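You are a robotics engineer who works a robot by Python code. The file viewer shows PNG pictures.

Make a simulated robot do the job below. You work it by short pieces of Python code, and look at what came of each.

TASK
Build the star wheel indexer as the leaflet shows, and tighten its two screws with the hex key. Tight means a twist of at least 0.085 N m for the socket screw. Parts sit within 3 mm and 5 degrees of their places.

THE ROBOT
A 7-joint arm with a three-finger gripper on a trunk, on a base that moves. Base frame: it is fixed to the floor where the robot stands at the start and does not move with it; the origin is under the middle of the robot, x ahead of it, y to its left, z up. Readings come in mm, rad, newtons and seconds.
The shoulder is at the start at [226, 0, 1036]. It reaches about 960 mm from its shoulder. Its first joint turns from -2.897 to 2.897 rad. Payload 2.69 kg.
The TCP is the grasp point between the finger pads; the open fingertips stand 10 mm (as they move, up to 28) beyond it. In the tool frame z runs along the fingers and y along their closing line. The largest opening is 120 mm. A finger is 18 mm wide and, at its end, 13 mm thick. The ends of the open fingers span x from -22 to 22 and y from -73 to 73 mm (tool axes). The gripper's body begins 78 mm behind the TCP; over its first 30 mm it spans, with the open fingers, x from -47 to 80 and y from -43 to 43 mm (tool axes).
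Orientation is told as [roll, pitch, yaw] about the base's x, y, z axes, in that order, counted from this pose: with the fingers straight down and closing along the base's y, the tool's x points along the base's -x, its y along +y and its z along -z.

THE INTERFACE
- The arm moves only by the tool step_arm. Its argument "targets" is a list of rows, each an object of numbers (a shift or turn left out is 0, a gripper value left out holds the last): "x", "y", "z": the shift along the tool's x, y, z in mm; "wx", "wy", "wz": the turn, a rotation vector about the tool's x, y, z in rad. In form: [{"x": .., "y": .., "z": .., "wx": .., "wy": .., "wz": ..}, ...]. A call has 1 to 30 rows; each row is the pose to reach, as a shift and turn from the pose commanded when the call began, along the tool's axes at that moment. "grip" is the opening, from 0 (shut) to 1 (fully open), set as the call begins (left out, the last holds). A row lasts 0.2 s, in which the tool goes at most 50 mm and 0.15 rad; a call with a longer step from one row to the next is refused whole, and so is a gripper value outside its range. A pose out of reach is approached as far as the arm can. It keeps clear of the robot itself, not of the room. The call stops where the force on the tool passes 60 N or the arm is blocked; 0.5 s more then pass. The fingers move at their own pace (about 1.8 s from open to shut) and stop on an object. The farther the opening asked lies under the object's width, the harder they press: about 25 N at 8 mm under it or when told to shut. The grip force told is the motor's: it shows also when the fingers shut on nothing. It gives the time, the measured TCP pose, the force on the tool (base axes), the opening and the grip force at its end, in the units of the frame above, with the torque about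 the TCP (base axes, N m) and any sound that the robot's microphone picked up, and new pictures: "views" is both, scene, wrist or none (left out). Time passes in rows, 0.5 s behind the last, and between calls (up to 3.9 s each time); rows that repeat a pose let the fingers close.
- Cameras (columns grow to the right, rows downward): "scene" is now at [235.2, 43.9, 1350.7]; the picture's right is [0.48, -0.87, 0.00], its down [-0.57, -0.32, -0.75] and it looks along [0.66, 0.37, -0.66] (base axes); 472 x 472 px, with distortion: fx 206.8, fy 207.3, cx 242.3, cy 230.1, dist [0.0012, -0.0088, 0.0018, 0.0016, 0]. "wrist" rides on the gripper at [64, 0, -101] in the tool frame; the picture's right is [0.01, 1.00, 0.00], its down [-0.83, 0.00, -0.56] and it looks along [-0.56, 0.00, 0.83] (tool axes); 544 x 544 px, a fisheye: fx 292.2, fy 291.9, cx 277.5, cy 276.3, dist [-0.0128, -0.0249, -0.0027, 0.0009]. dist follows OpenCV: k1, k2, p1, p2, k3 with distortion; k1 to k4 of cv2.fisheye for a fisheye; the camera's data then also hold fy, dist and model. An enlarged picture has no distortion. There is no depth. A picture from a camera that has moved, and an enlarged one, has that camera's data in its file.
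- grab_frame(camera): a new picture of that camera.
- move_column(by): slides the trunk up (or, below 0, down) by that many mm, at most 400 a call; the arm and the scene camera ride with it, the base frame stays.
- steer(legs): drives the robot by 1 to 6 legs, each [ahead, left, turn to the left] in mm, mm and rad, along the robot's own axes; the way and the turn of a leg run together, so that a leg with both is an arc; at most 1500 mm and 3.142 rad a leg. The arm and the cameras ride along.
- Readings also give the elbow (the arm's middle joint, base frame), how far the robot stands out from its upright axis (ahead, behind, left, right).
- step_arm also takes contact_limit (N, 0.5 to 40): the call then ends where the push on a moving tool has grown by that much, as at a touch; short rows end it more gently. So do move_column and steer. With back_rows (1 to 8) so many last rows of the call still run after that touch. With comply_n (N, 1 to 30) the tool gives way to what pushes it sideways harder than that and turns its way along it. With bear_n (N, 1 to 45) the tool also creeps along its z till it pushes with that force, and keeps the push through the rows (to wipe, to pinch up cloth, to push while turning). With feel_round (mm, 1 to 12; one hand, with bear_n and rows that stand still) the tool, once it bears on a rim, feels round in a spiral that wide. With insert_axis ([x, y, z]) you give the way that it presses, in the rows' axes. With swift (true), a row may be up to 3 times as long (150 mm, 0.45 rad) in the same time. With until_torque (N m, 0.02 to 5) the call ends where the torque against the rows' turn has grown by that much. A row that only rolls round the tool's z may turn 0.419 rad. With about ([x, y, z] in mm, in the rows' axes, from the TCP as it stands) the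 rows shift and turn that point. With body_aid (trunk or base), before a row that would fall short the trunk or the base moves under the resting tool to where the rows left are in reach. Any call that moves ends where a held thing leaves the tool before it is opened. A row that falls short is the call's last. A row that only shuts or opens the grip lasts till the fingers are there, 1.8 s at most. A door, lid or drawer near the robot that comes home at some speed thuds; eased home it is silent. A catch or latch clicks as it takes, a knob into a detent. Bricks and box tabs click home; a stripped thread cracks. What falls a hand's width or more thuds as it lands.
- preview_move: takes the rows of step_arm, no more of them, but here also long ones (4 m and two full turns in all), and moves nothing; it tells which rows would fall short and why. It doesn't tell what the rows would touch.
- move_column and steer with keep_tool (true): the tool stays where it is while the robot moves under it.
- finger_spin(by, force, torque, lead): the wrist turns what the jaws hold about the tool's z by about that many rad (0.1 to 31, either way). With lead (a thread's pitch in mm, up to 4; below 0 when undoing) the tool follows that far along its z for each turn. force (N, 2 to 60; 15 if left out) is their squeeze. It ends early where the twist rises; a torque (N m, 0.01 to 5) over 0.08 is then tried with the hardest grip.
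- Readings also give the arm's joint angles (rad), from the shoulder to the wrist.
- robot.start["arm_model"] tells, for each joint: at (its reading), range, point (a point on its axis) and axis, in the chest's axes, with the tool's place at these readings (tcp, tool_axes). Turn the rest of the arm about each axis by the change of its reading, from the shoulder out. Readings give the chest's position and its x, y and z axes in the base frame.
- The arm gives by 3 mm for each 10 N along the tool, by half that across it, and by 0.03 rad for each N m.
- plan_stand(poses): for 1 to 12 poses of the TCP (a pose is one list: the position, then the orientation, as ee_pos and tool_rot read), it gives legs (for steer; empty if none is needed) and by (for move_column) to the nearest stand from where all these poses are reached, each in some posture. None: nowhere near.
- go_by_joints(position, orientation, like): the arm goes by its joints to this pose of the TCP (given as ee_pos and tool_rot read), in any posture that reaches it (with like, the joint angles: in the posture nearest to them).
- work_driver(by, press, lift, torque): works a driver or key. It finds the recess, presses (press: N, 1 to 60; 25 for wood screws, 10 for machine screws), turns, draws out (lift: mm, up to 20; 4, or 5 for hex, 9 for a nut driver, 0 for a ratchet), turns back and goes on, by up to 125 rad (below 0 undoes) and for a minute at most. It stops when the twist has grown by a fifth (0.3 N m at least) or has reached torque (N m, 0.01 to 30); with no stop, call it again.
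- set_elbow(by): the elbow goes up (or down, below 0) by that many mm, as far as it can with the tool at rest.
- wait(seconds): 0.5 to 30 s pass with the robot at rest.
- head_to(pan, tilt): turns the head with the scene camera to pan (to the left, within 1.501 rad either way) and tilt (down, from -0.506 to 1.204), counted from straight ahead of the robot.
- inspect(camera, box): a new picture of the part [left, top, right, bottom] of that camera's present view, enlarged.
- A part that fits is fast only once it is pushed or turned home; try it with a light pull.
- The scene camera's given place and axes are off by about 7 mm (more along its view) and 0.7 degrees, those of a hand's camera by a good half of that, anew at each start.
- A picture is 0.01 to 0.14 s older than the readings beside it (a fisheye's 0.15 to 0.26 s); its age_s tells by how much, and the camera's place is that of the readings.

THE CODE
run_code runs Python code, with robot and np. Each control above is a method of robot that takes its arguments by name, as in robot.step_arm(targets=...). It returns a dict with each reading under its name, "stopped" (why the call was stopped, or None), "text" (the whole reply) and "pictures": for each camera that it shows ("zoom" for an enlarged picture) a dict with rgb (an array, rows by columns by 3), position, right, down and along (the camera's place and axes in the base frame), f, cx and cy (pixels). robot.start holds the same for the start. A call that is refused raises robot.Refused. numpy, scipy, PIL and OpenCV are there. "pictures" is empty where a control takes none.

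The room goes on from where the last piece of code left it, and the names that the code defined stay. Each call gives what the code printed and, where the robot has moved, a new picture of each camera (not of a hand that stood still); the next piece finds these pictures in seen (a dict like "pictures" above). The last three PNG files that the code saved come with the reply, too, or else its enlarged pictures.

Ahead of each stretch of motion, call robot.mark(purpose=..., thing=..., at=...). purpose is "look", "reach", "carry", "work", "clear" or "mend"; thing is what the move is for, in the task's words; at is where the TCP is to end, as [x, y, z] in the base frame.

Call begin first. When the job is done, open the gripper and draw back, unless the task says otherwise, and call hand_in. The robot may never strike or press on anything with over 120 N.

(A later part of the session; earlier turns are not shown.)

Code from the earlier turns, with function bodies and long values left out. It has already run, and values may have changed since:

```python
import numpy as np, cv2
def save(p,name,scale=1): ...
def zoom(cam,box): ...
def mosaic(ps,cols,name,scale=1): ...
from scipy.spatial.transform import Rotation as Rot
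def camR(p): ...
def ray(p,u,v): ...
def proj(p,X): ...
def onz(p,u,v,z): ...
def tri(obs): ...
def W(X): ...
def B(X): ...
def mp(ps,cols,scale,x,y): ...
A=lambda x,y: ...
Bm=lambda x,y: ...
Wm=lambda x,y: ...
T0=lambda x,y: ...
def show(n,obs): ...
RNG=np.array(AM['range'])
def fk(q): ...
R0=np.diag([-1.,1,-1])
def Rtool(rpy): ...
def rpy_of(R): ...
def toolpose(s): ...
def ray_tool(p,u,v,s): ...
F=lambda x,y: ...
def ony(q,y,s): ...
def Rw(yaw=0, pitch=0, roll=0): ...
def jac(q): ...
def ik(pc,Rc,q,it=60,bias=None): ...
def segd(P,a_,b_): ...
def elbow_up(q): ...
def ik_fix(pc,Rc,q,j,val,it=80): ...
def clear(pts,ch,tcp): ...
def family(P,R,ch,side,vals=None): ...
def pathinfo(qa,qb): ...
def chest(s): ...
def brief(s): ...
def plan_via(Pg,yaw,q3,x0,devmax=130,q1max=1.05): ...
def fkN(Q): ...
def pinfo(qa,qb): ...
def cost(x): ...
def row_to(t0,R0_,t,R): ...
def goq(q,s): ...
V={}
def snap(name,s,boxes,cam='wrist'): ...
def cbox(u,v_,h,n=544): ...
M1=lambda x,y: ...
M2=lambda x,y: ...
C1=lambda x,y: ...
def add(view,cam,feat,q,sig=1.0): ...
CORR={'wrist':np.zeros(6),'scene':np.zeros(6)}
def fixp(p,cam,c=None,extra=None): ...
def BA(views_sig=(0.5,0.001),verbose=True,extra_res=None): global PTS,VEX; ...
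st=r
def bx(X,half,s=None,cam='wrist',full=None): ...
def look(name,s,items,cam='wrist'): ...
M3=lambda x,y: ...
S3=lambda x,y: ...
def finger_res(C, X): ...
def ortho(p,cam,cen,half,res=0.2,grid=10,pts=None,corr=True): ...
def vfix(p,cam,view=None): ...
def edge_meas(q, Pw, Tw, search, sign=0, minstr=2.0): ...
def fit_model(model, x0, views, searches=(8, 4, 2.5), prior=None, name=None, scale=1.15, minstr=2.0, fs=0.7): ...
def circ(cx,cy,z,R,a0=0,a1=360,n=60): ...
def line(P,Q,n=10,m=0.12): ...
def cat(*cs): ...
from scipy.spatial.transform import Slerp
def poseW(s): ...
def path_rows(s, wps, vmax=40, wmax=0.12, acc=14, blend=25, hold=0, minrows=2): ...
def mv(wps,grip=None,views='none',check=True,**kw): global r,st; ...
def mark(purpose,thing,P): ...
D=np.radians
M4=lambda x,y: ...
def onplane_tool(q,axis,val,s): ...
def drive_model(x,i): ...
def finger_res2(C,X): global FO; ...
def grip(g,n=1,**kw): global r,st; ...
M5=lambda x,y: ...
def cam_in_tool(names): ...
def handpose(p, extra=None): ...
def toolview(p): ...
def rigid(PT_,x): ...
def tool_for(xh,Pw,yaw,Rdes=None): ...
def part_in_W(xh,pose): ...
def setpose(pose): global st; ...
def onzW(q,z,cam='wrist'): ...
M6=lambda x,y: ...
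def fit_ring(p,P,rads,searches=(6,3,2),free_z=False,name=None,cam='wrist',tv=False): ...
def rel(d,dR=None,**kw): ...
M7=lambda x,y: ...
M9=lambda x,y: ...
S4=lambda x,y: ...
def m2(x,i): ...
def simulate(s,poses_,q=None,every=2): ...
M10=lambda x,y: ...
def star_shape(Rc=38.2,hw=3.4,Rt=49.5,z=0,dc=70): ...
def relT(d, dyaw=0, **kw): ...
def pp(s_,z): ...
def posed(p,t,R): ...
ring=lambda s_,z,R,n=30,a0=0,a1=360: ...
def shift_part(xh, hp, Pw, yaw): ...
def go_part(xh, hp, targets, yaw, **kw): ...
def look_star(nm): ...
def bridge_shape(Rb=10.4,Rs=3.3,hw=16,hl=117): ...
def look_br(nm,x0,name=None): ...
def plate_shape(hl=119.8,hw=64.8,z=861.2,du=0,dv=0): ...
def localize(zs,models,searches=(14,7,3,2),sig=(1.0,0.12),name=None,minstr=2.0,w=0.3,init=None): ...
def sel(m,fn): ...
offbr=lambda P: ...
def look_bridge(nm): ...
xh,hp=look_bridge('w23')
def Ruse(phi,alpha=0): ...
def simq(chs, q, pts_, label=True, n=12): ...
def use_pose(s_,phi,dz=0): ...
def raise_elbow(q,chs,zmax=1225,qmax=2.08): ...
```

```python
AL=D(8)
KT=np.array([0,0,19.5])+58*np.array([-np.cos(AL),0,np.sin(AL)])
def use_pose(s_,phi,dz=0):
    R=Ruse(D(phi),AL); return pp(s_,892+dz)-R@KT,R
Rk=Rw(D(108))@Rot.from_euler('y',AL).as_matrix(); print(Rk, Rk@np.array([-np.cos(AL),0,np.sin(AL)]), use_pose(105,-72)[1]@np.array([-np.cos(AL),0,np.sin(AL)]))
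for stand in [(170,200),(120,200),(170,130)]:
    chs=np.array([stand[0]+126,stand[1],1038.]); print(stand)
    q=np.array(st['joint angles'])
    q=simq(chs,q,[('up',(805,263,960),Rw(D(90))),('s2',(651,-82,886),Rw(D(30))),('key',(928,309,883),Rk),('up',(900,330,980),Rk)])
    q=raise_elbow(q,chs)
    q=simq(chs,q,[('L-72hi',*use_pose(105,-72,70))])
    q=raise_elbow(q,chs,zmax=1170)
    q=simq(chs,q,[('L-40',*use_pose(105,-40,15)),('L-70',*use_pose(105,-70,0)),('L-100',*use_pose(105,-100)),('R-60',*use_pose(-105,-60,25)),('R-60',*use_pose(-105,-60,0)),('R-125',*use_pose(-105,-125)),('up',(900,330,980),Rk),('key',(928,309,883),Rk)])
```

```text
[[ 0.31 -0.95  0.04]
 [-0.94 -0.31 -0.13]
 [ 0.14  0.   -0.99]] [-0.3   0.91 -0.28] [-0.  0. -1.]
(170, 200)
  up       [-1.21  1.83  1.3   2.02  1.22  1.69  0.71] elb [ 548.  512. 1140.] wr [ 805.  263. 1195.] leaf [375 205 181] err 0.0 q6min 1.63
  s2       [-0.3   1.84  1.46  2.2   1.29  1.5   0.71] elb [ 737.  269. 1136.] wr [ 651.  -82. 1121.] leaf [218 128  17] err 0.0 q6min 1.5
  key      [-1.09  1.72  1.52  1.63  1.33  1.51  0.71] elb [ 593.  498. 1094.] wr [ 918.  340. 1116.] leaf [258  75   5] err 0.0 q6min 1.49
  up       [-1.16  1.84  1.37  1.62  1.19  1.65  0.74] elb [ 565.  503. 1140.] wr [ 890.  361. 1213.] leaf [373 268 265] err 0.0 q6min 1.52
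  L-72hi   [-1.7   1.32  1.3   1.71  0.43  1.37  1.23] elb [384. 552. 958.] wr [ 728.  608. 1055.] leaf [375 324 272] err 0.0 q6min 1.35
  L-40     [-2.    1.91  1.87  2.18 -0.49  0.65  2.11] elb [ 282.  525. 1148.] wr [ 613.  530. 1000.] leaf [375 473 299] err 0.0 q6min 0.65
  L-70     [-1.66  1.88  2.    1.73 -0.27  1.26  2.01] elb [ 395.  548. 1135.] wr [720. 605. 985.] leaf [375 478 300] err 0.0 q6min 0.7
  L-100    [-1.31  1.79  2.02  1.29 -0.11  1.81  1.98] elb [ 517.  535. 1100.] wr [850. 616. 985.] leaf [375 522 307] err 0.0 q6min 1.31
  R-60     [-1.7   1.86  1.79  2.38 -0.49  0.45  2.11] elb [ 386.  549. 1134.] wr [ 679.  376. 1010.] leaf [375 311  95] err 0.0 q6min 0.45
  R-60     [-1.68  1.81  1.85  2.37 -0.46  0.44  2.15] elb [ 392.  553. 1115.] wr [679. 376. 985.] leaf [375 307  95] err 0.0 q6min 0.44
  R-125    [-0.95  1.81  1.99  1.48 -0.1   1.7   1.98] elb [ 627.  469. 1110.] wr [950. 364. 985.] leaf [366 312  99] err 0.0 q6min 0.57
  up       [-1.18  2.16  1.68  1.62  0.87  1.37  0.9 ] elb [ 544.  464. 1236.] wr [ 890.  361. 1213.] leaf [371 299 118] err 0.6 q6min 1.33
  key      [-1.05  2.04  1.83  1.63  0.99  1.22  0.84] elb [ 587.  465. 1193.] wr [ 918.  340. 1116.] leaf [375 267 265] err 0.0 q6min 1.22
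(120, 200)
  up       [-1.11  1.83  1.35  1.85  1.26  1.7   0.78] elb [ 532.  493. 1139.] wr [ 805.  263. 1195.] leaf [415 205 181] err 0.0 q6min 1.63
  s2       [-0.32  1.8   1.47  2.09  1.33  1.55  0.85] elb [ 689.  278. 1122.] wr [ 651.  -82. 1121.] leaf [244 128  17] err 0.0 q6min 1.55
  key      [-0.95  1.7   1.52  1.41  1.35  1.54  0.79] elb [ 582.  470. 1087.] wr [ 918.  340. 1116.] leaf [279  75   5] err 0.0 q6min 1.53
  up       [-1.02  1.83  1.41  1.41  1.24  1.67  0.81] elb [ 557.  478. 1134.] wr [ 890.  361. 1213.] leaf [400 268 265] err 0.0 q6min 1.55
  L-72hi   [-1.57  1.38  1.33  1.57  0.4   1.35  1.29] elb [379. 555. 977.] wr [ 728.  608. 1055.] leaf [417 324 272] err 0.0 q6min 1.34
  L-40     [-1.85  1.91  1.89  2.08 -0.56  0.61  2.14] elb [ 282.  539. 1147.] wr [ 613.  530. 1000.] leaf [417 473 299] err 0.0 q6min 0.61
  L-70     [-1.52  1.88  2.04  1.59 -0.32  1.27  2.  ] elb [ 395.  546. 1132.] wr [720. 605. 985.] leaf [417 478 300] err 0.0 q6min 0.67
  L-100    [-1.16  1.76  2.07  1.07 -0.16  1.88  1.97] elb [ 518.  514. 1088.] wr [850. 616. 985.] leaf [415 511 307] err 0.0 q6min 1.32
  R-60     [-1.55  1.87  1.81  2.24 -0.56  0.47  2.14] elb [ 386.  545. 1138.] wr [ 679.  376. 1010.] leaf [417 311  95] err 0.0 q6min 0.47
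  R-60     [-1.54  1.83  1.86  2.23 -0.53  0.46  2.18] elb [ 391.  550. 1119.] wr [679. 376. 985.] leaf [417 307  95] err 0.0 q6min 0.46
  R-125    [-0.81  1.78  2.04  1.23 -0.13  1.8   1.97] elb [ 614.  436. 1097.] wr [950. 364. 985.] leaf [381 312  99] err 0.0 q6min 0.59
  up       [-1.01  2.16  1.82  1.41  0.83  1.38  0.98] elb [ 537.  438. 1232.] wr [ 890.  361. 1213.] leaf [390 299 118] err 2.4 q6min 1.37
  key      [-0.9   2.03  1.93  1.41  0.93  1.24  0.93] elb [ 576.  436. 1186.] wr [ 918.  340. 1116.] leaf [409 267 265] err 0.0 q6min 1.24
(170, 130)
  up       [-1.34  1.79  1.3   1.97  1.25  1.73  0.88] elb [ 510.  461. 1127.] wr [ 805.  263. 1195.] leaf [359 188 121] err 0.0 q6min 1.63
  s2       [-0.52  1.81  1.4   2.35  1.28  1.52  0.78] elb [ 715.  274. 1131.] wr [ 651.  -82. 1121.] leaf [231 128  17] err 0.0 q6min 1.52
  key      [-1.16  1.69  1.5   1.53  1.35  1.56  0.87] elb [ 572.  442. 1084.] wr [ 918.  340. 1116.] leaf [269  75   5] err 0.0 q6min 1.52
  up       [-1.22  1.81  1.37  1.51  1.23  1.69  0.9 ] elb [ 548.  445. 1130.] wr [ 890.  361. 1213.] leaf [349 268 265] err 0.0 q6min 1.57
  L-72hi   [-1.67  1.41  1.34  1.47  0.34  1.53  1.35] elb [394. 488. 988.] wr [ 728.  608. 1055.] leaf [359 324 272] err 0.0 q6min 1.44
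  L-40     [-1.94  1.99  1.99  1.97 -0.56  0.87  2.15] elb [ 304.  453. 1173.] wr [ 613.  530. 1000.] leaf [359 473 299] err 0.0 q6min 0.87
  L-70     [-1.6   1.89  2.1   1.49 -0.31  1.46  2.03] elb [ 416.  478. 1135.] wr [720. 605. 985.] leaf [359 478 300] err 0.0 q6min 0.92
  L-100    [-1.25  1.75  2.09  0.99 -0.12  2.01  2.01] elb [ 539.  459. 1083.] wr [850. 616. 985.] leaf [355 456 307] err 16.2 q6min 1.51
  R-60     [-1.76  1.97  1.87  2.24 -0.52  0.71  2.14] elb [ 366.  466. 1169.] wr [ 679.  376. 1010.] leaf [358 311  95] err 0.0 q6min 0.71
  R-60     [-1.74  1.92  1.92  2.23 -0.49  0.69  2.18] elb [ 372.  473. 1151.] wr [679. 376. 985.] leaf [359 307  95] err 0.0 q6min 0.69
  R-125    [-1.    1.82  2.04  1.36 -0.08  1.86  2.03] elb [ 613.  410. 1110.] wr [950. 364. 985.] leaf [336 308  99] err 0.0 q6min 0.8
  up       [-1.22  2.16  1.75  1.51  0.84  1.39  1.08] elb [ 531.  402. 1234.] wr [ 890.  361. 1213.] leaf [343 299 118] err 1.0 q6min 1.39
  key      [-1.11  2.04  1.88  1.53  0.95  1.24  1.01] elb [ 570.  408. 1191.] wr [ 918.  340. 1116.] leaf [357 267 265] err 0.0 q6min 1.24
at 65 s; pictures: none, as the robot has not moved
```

```python
t,_=poseW(st)
mv([((t[0],t[1],940),None),((t[0]-10,t[1]-25,955),Rw(D(95)))],blend=15,vmax=30)
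mark('reach','first socket screw',(650,-37.5,890))
r=robot.steer(legs=[[-120,0,0]]); st=r; brief(r)
wps=[((650,40,950),Rw(D(130))),((650,-37.5,912),Rw(D(135)))]
rows,ps=path_rows(st,wps,blend=25); simulate(st,ps,every=3)
mv(wps,blend=25,grip=0.2,hold=2)
v=look('w24',st,dict(blk=((650.7,-60,862),95),s1=((650,-37.5,865),30),s2=((651.5,-82,865),30)))
mosaic(list(v['z'].values()),2,'a.png',1.15)
```

```text
t 66.3 stop None | tcpW [792.28 241.17 956.7 ] rpyW(deg) [ 0.06 -0.17 95.05] | w 50.6 gf 0.0 | F_W [ 0.55 -0.32  0.  ] T_W [-0.   -0.02  0.02] | elbW [ 588.  537. 1151.] q [-1.43  1.84  1.13  2.41  1.06  1.65  0.43] chestz 1038.0
t 67.7 stop None | tcpW [673.81 239.75 956.4 ] rpyW(deg) [ 0.06 -0.06 94.94] | w 50.6 gf 0.0 | F_W [-0.26 -0.25 -0.1 ] T_W [0.   0.01 0.  ] | elbW [ 471.  536. 1146.] q [-1.43  1.84  1.13  2.41  1.06  1.65  0.43] chestz 1037.1
0 [673. 234. 956.] q [-1.42  1.85  1.13  2.42  1.06  1.63  0.39] elb [ 476.  534. 1152.] leaf [377, 246, 170] cam 146 err 0.0
3 [663. 152. 954.] q [-1.22  2.02  1.16  2.44  0.98  1.47 -0.07] elb [ 533.  489. 1206.] leaf [377, 213, 109] cam 113 err 0.0
6 [651.  44. 948.] q [-0.84  2.16  1.27  2.37  0.95  1.34 -0.65] elb [ 612.  398. 1247.] leaf [376, 209, 90] cam 104 err 0.0
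9 [650. -32. 915.] q [-0.51  2.16  1.47  2.28  1.04  1.27 -0.92] elb [ 668.  317. 1241.] leaf [325, 193, 75] cam 84 err 0.0
10 [650. -38. 912.] q [-0.49  2.16  1.48  2.27  1.05  1.26 -0.93] elb [ 671.  311. 1241.] leaf [319, 192, 74] cam 82 err 0.0
t 70.4 stop None | tcpW [651.26 -36.23 914.  ] rpyW(deg) [  0.17  -0.11 135.33] | w 23.4 gf 0.1 | F_W [ 0.55  0.19 -0.4 ] T_W [ 0.01 -0.01  0.  ] | elbW [ 712.  319. 1166.] q [-0.46  1.91  1.38  2.27  1.19  1.49 -1.04] chestz 1038.2
at 70 s; pictures: scene, wrist, a.png
```

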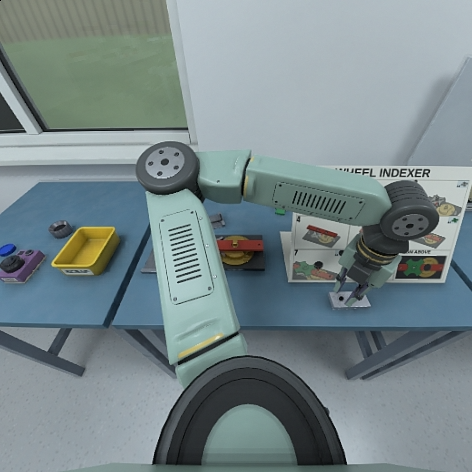

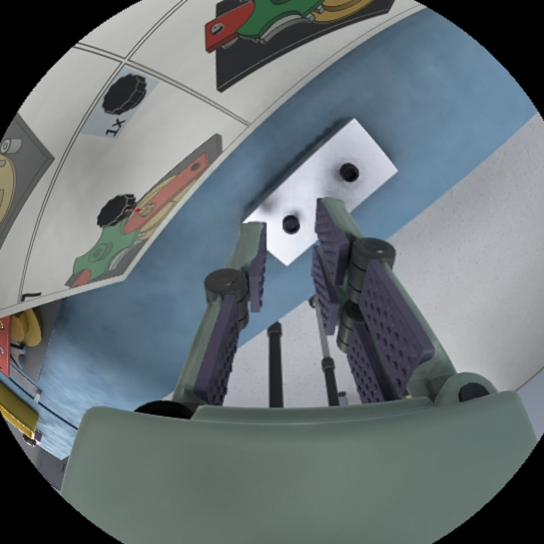

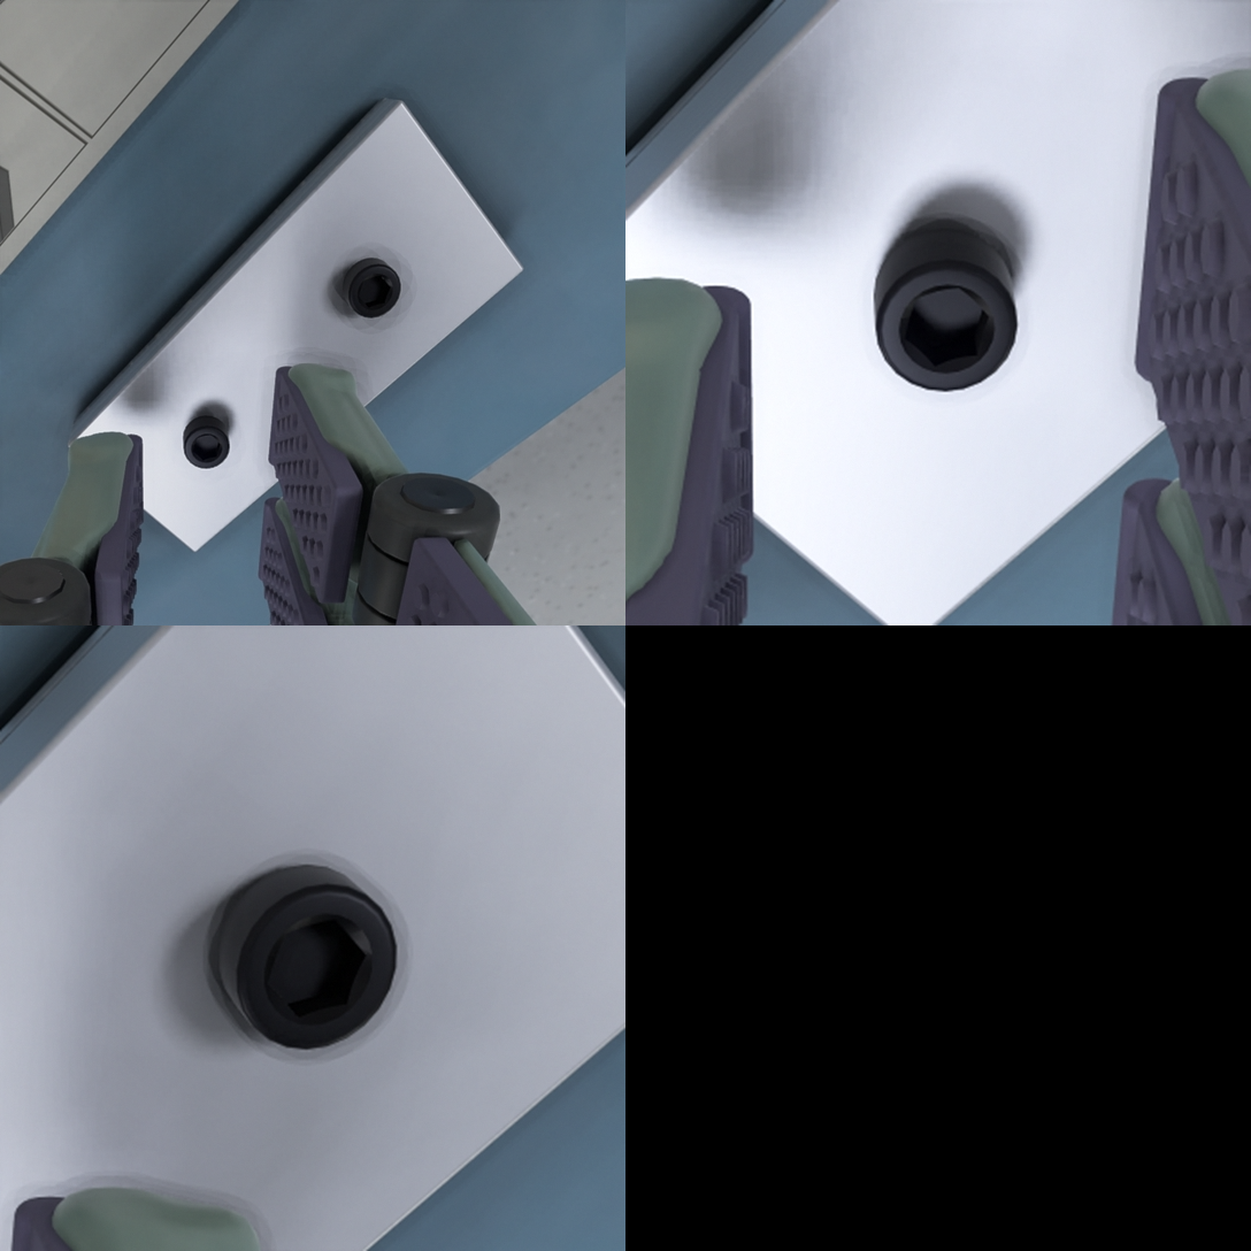

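```python
z24=V['w24']['z']; M24=lambda x,y: mp([z24[k] for k in ('blk','s1','s2','s2')],2,1.15,x,y)
add('w24','wrist','screw1',M24(947,329),2); add('w24','wrist','screw2',M24(319,967),2)
add('w24','wrist','blkFL',M24(194,550),1); add('w24','wrist','blkFR',M24(522,269),1); add('w24','wrist','blkBR',M24(401,101),1)
for n,q in [('blkFL',Bm(780,993)),('blkFR',Bm(1136,982)),('blkBR',Bm(1072,848))]: add('s2','scene',n,q,1)
for n,q in [('blkFR',T0(378,942)),('blkBR',T0(378,860))]: add('s0','scene',n,q,1.5)
BA(views_sig=(0.7,0.002),extra_res=finger_res2,verbose=False,); print(CORR['wrist'][:3],np.degrees(CORR['wrist'][3:]),{k:PTS[k] for k in('screw1','screw2','blkFL','blkFR','blkBR')},VEX['w24'])
CW=np.array([-6.26,0.59,-2.9,*np.radians([0.14,0.07,-0.34])]); CORR['wrist']=CW.copy()
def head_fit(z,guess,a0=-80,a1=110,R=5.0,name=None):
    q=toolview(z)
    return fit_model(lambda x,i: circ(x[0],x[1],x[2],R,a0,a1,40),guess,[q],searches=(10,5,2),name=name)
g=W(onz(toolview(z24['s1']),*M24(947,329)[1:],-46)); print(g)
x1=head_fit(z24['s1'],g,-100,100,name='a.png')
g=W(onz(toolview(z24['s2']),*M24(319,967)[1:],-46)); print(g)
x2=head_fit(z24['s2'],g,-45,150)
print(np.linalg.norm(x1-x2), handpose(z24['s1'])[0])
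```

```text
[-6.28  0.57 -2.83] [ 0.15  0.07 -0.28] {'screw1': array([650.1 , -38.23, 868.24]), 'screw2': array([651.34, -82.76, 867.95]), 'blkFL': array([630.02, -15.88, 860.62]), 'blkFR': array([ 632.46, -105.87,  861.33]), 'blkBR': array([ 671.86, -105.13,  860.89])} [ 0.27  0.16  0.22 -0.   -0.   -0.  ]
[  1.81   0.9  -46.  ]
fit [  2.86   0.98 -48.87] median err px 0.04 n 40
[-30.59  31.55 -46.  ]
fit [-29.63  32.38 -49.92] median err px 0.23 n 40
45.200418633072594 [651.74 -38.94 914.01]
at 70 s; pictures: a.png
```

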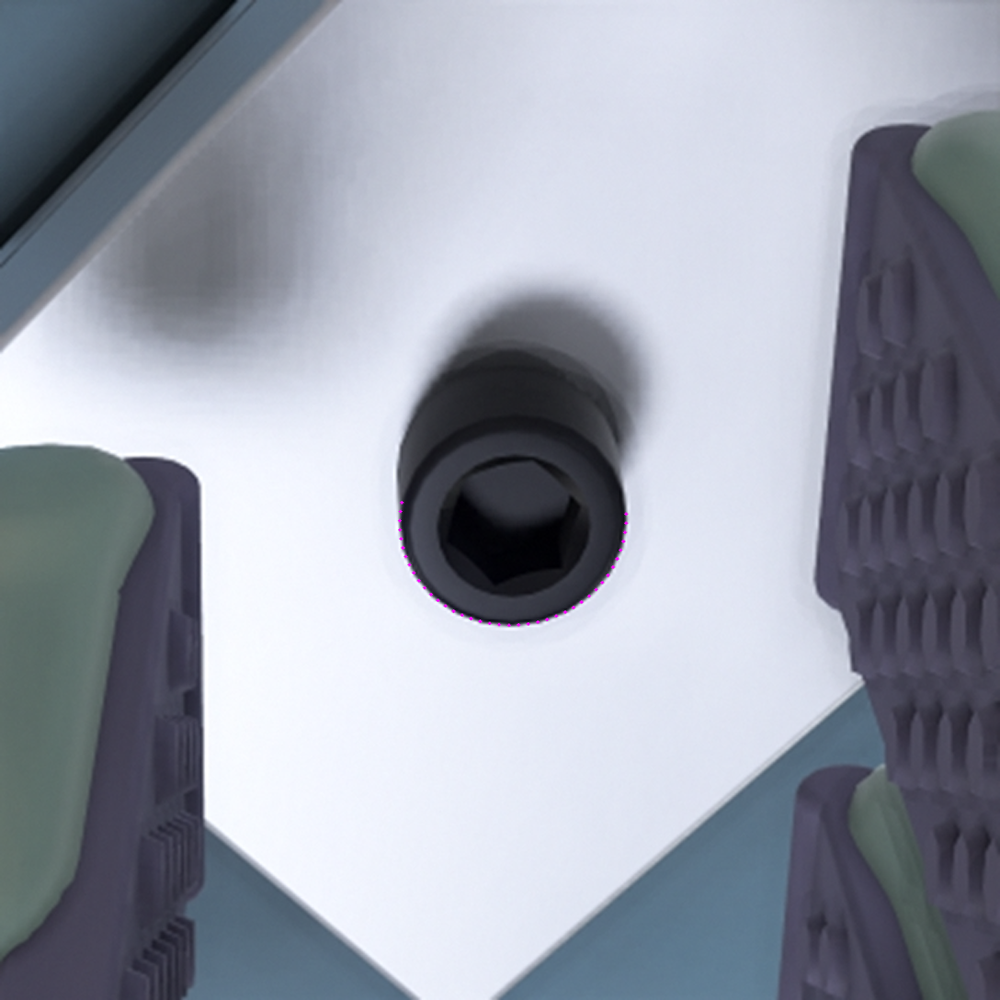

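```python
relT((2.2,0.9,-23.5),0,vmax=9,acc=6,contact_limit=4)
v=snap('w25',st,dict(blk=cbox(330,210,95),s1=cbox(293,250,32)))
g=np.array([0,0,-23.5]); x1=head_fit(v['z']['s1'],g,-100,100)
def rect(hl,hw,n=20): return cat(line((-hl,hw,0),(hl,hw,0),n,0.05),line((-hl,-hw,0),(hl,-hw,0),n,0.05),line((hl,-hw,0),(hl,hw,0),n//2),line((-hl,-hw,0),(-hl,hw,0),n//2))
mosaic(list(v['z'].values()),2,'a.png',1.15)
```

```text
t 72.3 stop stopped in row 5: the force on the tool changed by as much as was asked; the commanded pose now lies on the row's line, as far along as the tool got | tcpW [648.36 -35.94 894.1 ] rpyW(deg) [  0.17   0.   135.22] | w 23.4 gf 0.1 | F_W [-0.43 -0.11 -0.1 ] T_W [ 0.04 -0.01  0.01] | elbW [ 715.  316. 1159.] q [-0.45  1.9   1.43  2.3   1.24  1.46 -1.06] chestz 1038.1
  >> ["stopped in row 5: the force on the tool changed by as much as was asked; the commanded pose now lies on the row's line, as far along as the tool got"]
fit [  4.57   0.82 -32.81] median err px 0.75 n 24
at 72 s; pictures: scene, wrist, a.png
```

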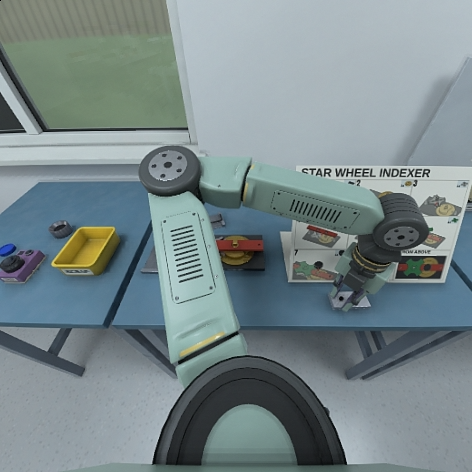

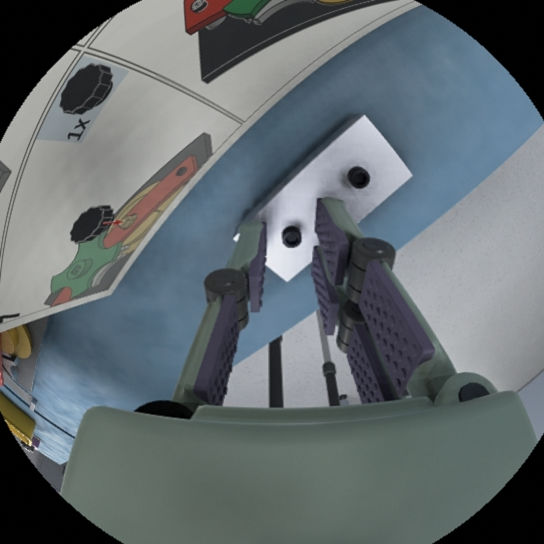

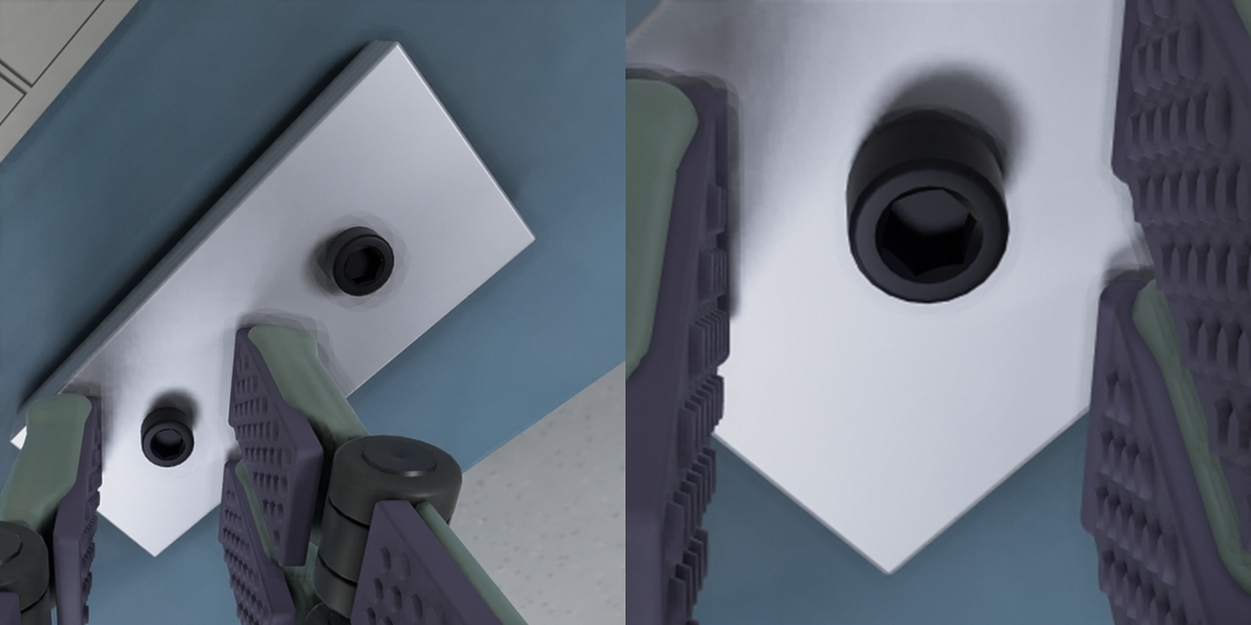

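```python
z25=V['w25']['z']; M25=lambda x,y: mp([z25[k] for k in ('blk','s1')],2,1.15,x,y)
g=W(onz(toolview(z25['s1']),*M25(928,238)[1:],-27)); print(g)
x1=head_fit(z25['s1'],g,-100,100)
g=W(onz(toolview(z25['blk']),*M25(364,265)[1:],-27)); x2=head_fit(z25['blk'],g,-45,150); print(np.linalg.norm(x1-x2))
for z in (-31,-33,-35):
    C_=np.array([W(onz(toolview(z25['blk']),*M25(*q)[1:],z)) for q in [(156,556),(535,238),(397,41),(10,441)]]); print(z,np.linalg.norm(C_-np.roll(C_,1,0),axis=1))
for z in (-51,-53,-55):
    C_=np.array([W(onz(toolview(z24['blk']),*M24(*q)[1:],z)) for q in [(194,550),(522,269),(401,101)]]); print(z,np.linalg.norm(np.diff(C_,axis=0),axis=1))
zs=zoom('scene',bx((650,-45,868),22,cam='scene')); save(zs,'a.png',2)
```

```text
[  0.59   0.42 -27.  ]
fit [  0.23   0.42 -27.12] median err px 0.22 n 40
fit [-32.49  31.74 -28.22] median err px 0.01 n 40
45.310243079635576
-31 [39.51 89.37 39.43 90.11]
-33 [40.1  90.7  40.01 91.44]
-35 [40.68 92.02 40.6  92.77]
-51 [88.57 39.01]
-53 [89.71 39.51]
-55 [90.85 40.01]
at 72 s; pictures: a.png
```

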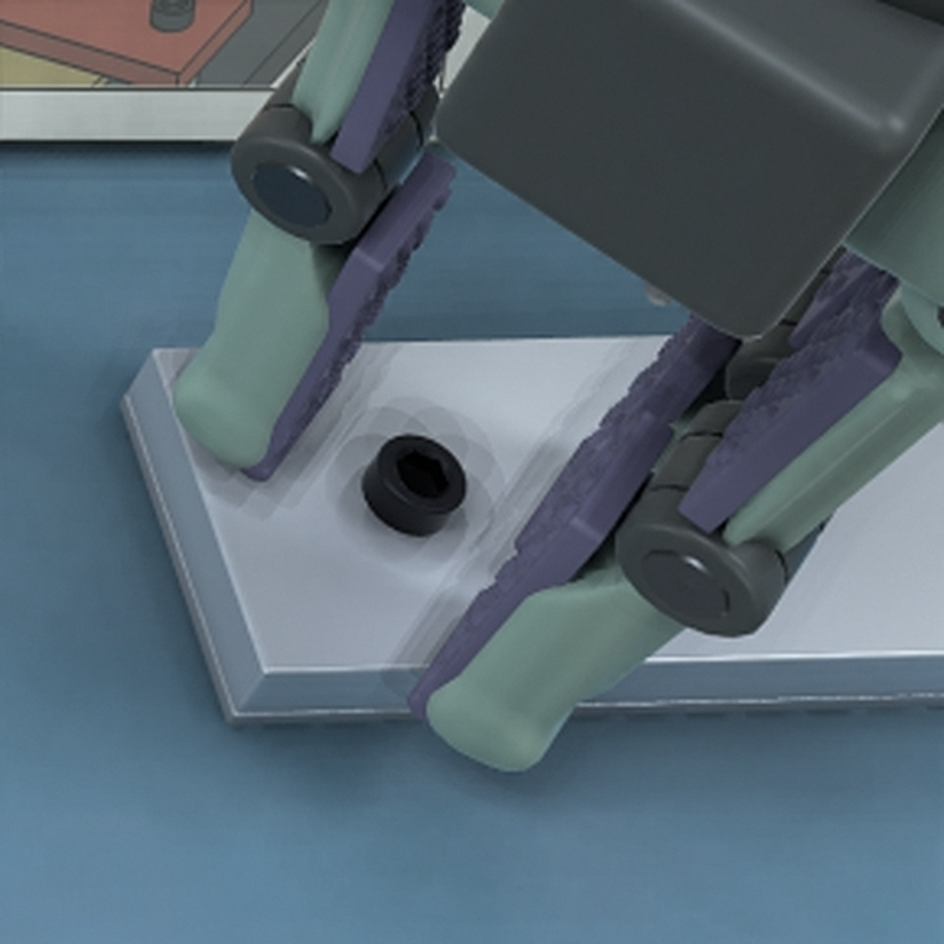

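```python
relT((0.2,0.2,-2.8),0,vmax=1,acc=2,grip=0.125,hold=2,check=False); print(st.get('mean force'))
def blk_depth(z,guess):
    q=toolview(z); m=sel(rect(45,19.85),lambda P:(P[:,0]<10)&(P[:,1]<19)|((P[:,0]>30)&(P[:,1]>5)))
    return fit_model(lambda x,i: rigid(rect(45,19.85),np.array([x[0],x[1],x[2],-0.85,0.18,x[3]])),guess,[q],searches=(8,4,2),name='b.png')
v=snap('w26',st,dict(blk=cbox(330,210,95),s1=cbox(293,245,32)))
x1=head_fit(v['z']['s1'],[0,0.2,-24],-100,100)
xk=blk_depth(v['z']['blk'],[-16,15.5,-29,-43.5])
save(v['z']['s1'],'a.png',1.3)
```

```text
t 74.3 stop None | tcpW [648.9  -37.28 891.2 ] rpyW(deg) [  0.17   0.   135.22] | w 14.7 gf 0.0 | F_W [-0.88  0.18  2.4 ] T_W [ 0.05 -0.05  0.03] | elbW [ 715.  318. 1158.] q [-0.45  1.89  1.44  2.29  1.24  1.45 -1.06] chestz 1038.2
[-0.24, 0.46, 1.1]
fit [  0.83   0.07 -26.22] median err px 0.21 n 40
fit [-16.63  15.01 -29.93 -43.42] median err px 0.24 n 52
at 74 s; pictures: scene, wrist, b.png, a.png
```

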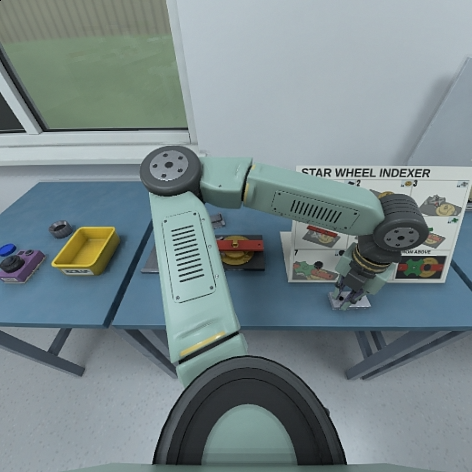

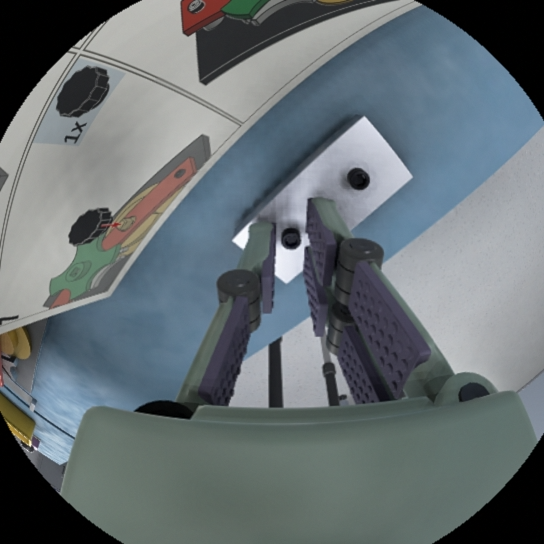

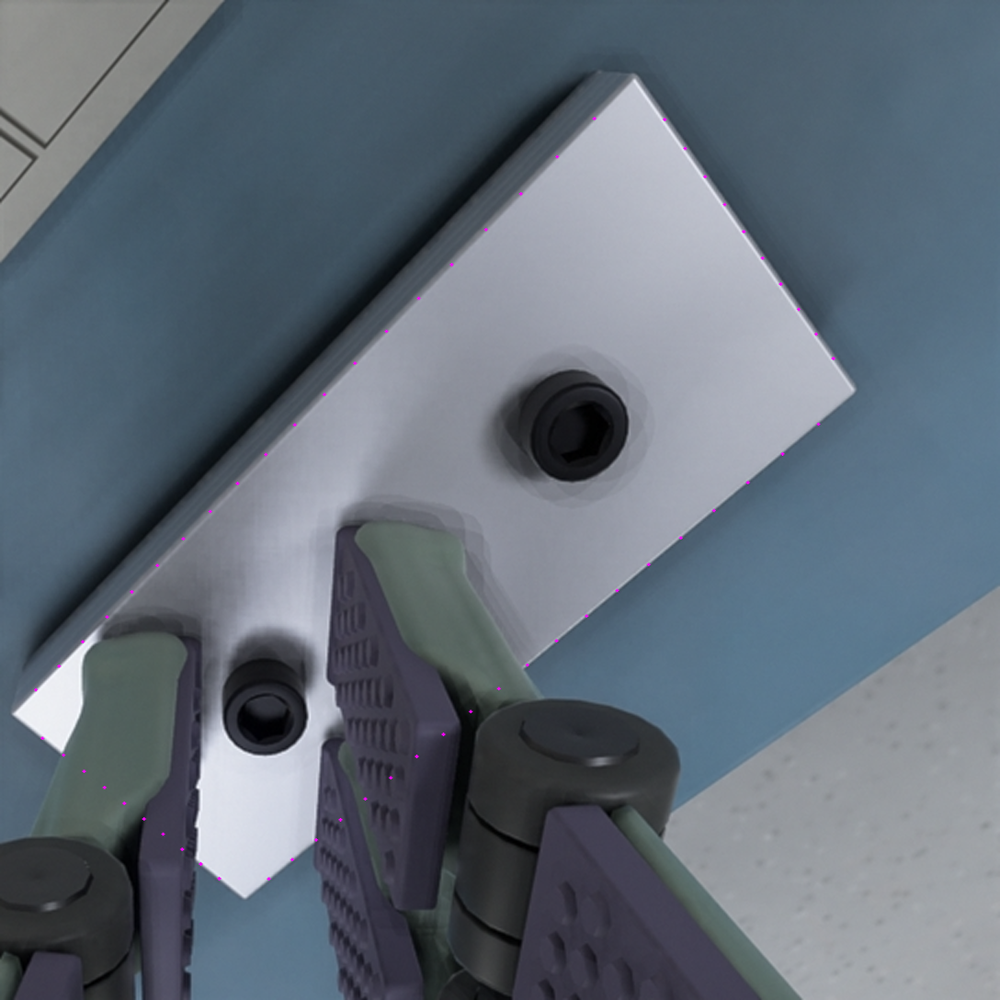

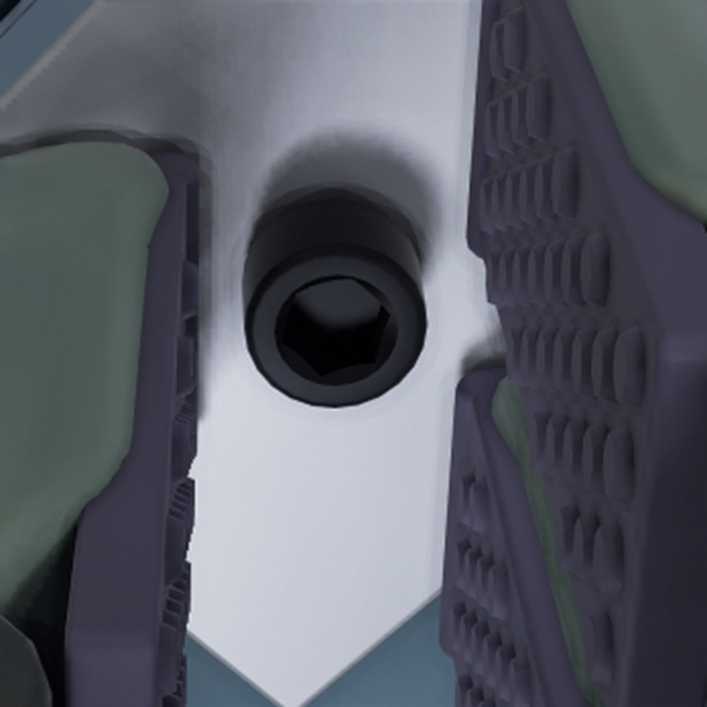

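```python
grip(0.0)
v=snap('w27',st,dict(s1=cbox(293,245,32))); a0=v['z']['s1']
mark('carry','first socket screw',pp(105,915))
rel((0,0,32),vmax=10,acc=4,contact_limit=12)
v=snap('w28',st,dict(s1=cbox(293,235,32)))
zs=zoom('scene',bx((650,-40,885),22,cam='scene'))
mosaic([a0,v['z']['s1'],zs],2,'a.png',1.15)
```

```text
t 75.1 stop None | tcpW [649.63 -36.2  890.9 ] rpyW(deg) [  0.06   0.   135.22] | w 6.7 gf 25.0 | F_W [-0.69  0.14  0.1 ] T_W [-0.03  0.02 -0.02] | elbW [ 716.  319. 1156.] q [-0.45  1.89  1.44  2.3   1.24  1.45 -1.06] chestz 1038.2
t 77.1 stop None | tcpW [650.07 -35.58 921.6 ] rpyW(deg) [  0.17   0.   135.33] | w 6.7 gf 25.1 | F_W [-0.15  0.75  0.2 ] T_W [ 0.01 -0.01  0.02] | elbW [ 719.  318. 1149.] q [-0.45  1.86  1.34  2.27  1.2   1.56 -1.06] chestz 1038.4
at 77 s; pictures: scene, wrist, a.png
```

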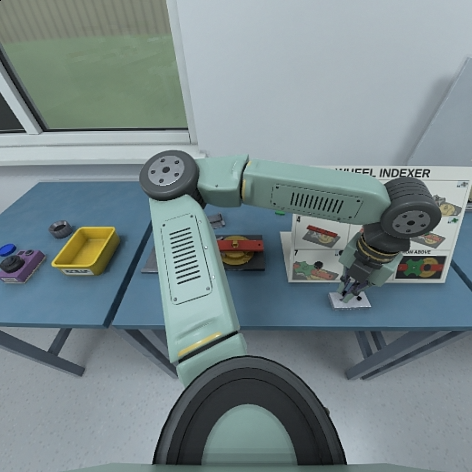

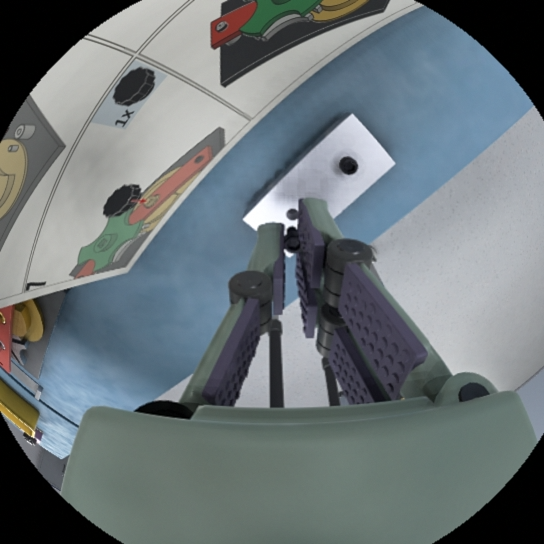

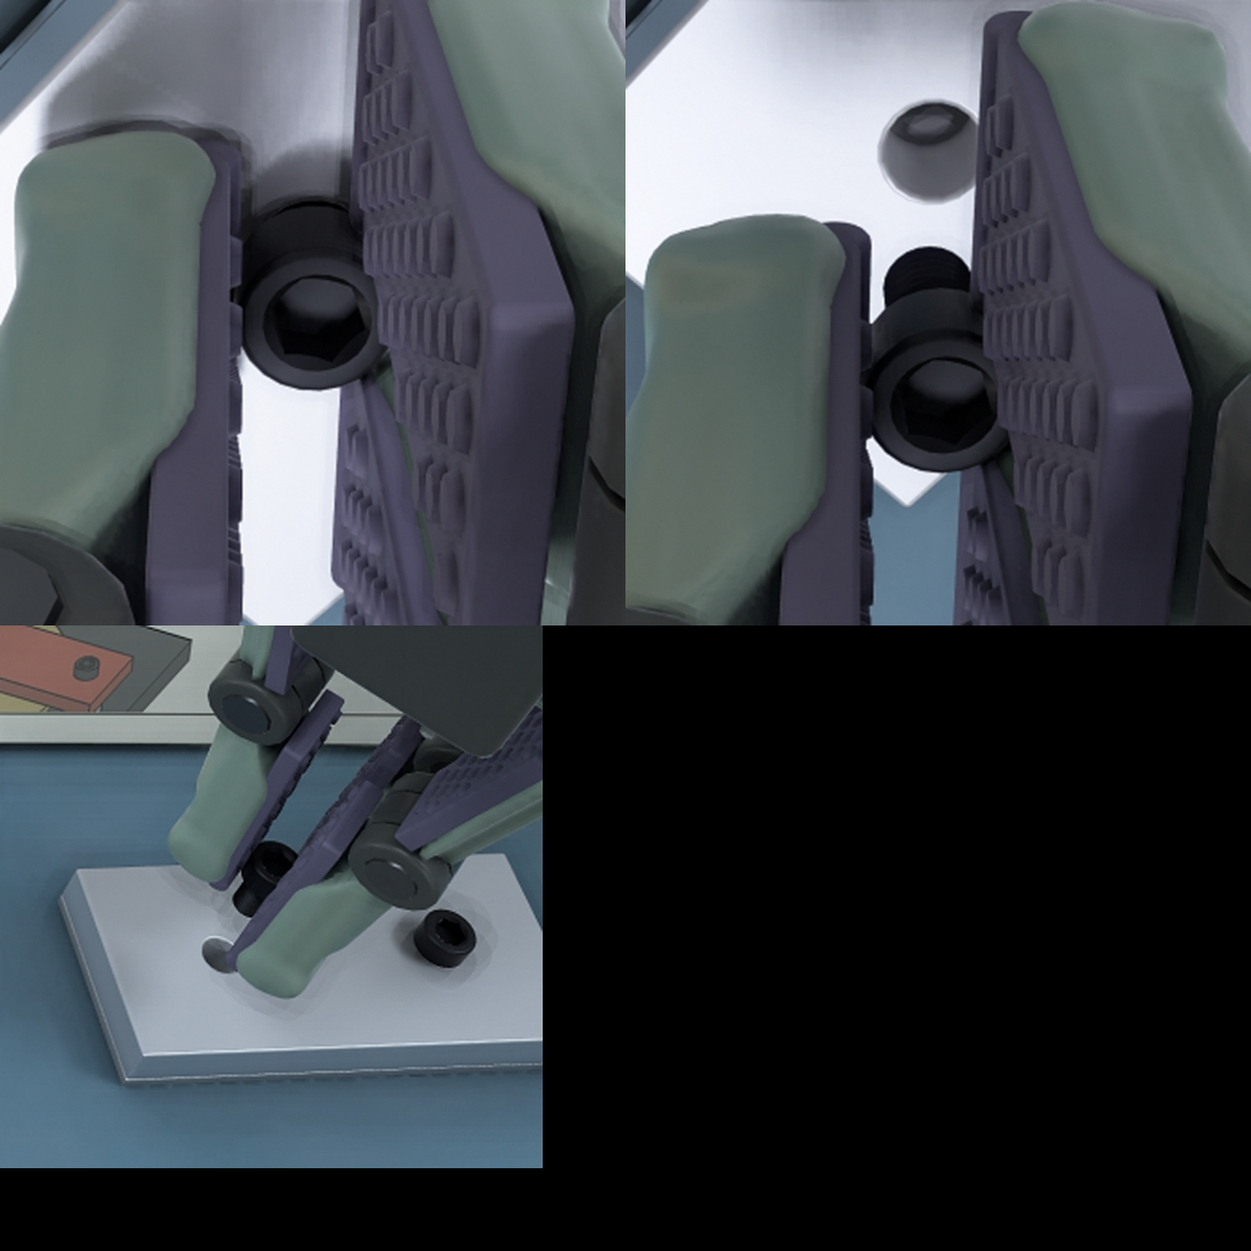

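```python
def screw_in_hand(z,name=None,zt=-24.6):
    q=toolview(z)
    h=fit_model(lambda x,i: circ(x[0],x[1],zt,5.0,-75,35,30),[0,1.6],[q],searches=(12,5,2))
    t=fit_model(lambda x,i: circ(h[0],x[0],x[1],2.9,180-65,180+80,30),[h[1],-41.5],[q],searches=(16,8,3),name=name)
    return h,t
h,tp=screw_in_hand(V['w28']['z']['s1'],'a.png')
def tip_pose(tipT,Pw,yaw):
    R=Rw(D(yaw)); return np.array(Pw,float)-R@R0.T@np.array(tipT),R
TIP=np.array([h[0],tp[0],tp[1]])
Pt,Rt=tip_pose(TIP,pp(105,895),269.75)
wps=[((655,0,965),Rw(D(140))),((690,180,965),Rw(D(205))),((Pt[0],Pt[1],962),Rt),(Pt,Rt)]
rows,ps=path_rows(st,wps,blend=22,wmax=0.14); simulate(st,ps,every=2); print(len(rows))
```

```text
fit [0.6  1.66] median err px 0.72 n 24
fit [  0.94 -38.19] median err px 0.08 n 30
0 [651. -31. 927.] q [-0.47  1.86  1.32  2.27  1.19  1.56 -1.07] elb [ 715.  325. 1150.] leaf [279, 167, 80] cam 88 err 0.0
2 [655.   1. 961.] q [-0.58  1.89  1.21  2.28  1.1   1.62 -1.09] elb [ 695.  359. 1163.] leaf [317, 192, 94] cam 98 err 0.0
4 [664.  44. 965.] q [-0.74  1.9   1.18  2.32  1.07  1.62 -1.24] elb [ 664.  404. 1166.] leaf [351, 202, 88] cam 85 err 0.0
6 [672.  87. 965.] q [-0.9   1.9   1.16  2.35  1.05  1.61 -1.38] elb [ 628.  444. 1167.] leaf [370, 199, 81] cam 72 err 0.0
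8 [680. 129. 965.] q [-1.05  1.9   1.15  2.37  1.04  1.61 -1.51] elb [ 588.  477. 1167.] leaf [377, 198, 88] cam 86 err 0.0
10 [689. 172. 965.] q [-1.2   1.9   1.15  2.37  1.05  1.61 -1.63] elb [ 546.  503. 1167.] leaf [377, 206, 113] cam 133 err 0.0
12 [712. 216. 964.] q [-1.3   1.9   1.19  2.3   1.08  1.62 -1.73] elb [ 514.  517. 1167.] leaf [377, 213, 143] cam 186 err 0.0
14 [740. 261. 964.] q [-1.37  1.91  1.25  2.21  1.11  1.61 -1.83] elb [ 492.  523. 1169.] leaf [377, 229, 181] cam 240 err 0.0
16 [767. 306. 963.] q [-1.41  1.93  1.31  2.1   1.14  1.6  -1.94] elb [ 481.  525. 1172.] leaf [377, 255, 225] cam 293 err 0.0
18 [795. 351. 962.] q [-1.42  1.94  1.38  1.97  1.16  1.59 -2.05] elb [ 478.  525. 1175.] leaf [377, 288, 270] cam 342 err 0.0
20 [805. 368. 940.] q [-1.41  1.92  1.44  1.94  1.2   1.56 -2.11] elb [ 481.  527. 1167.] leaf [377, 297, 287] cam 359 err 0.0
21 [805. 368. 933.] q [-1.41  1.92  1.45  1.95  1.21  1.55 -2.12] elb [ 481.  528. 1164.] leaf [377, 296, 287] cam 359 err 0.0
22
at 77 s; pictures: a.png
```

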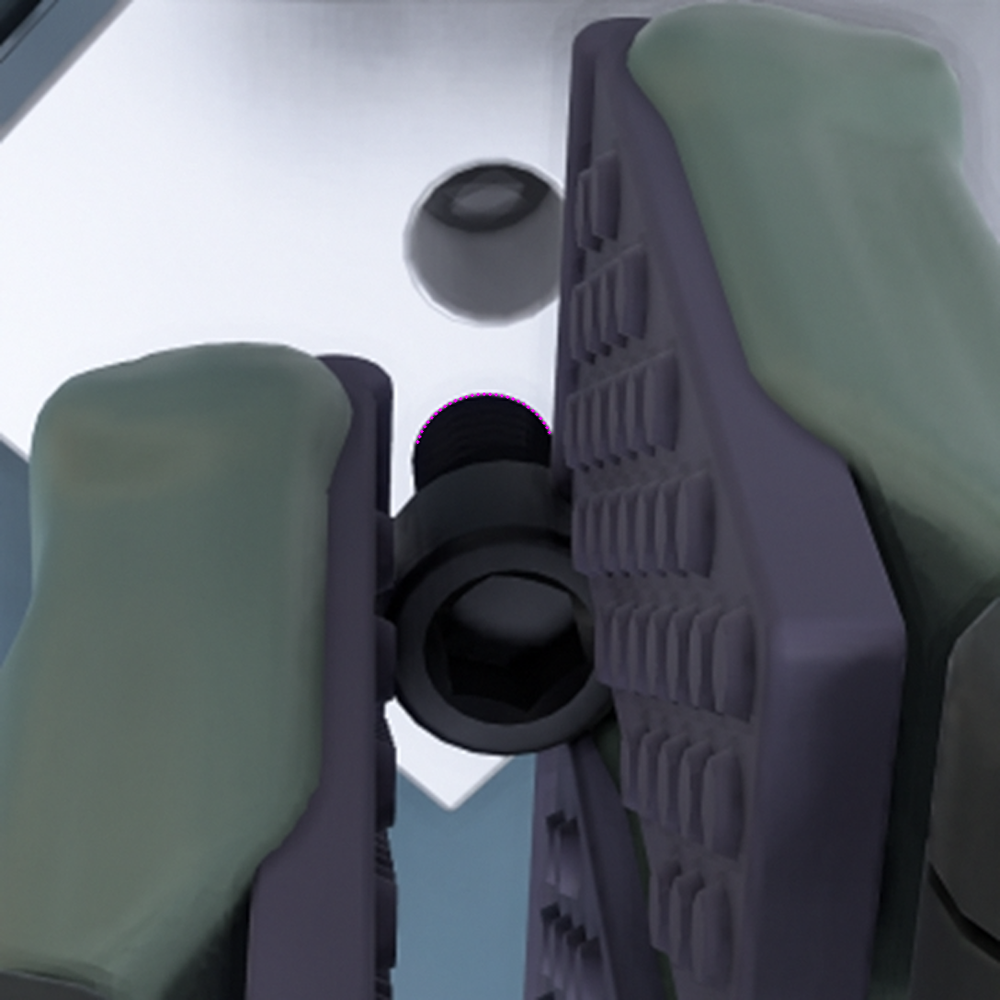

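```python
mv(wps,blend=22,wmax=0.14,hold=2)
def look_screw(nm,s_):
    v=snap(nm,st,dict(s1=cbox(293,228,32),wide=cbox(290,260,145),mid=cbox(290,200,80)))
    v['z']['scene']=zoom('scene',bx(pp(s_,895),20,cam='scene'))
    mosaic([v['z'][k] for k in ('s1','wide','mid','scene')],2,'a.png',1.15); return v['z']
z29=look_screw('w29',105)
```

```text
t 82.0 stop None | tcpW [807.28 366.85 936.4 ] rpyW(deg) [  0.17   0.06 -90.64] | w 6.7 gf 25.1 | F_W [0.04 0.71 0.7 ] T_W [-0.01  0.   -0.03] | elbW [ 483.  526. 1164.] q [-1.41  1.92  1.45  1.95  1.2   1.54 -2.11] chestz 1038.3
at 82 s; pictures: scene, wrist, a.png
```

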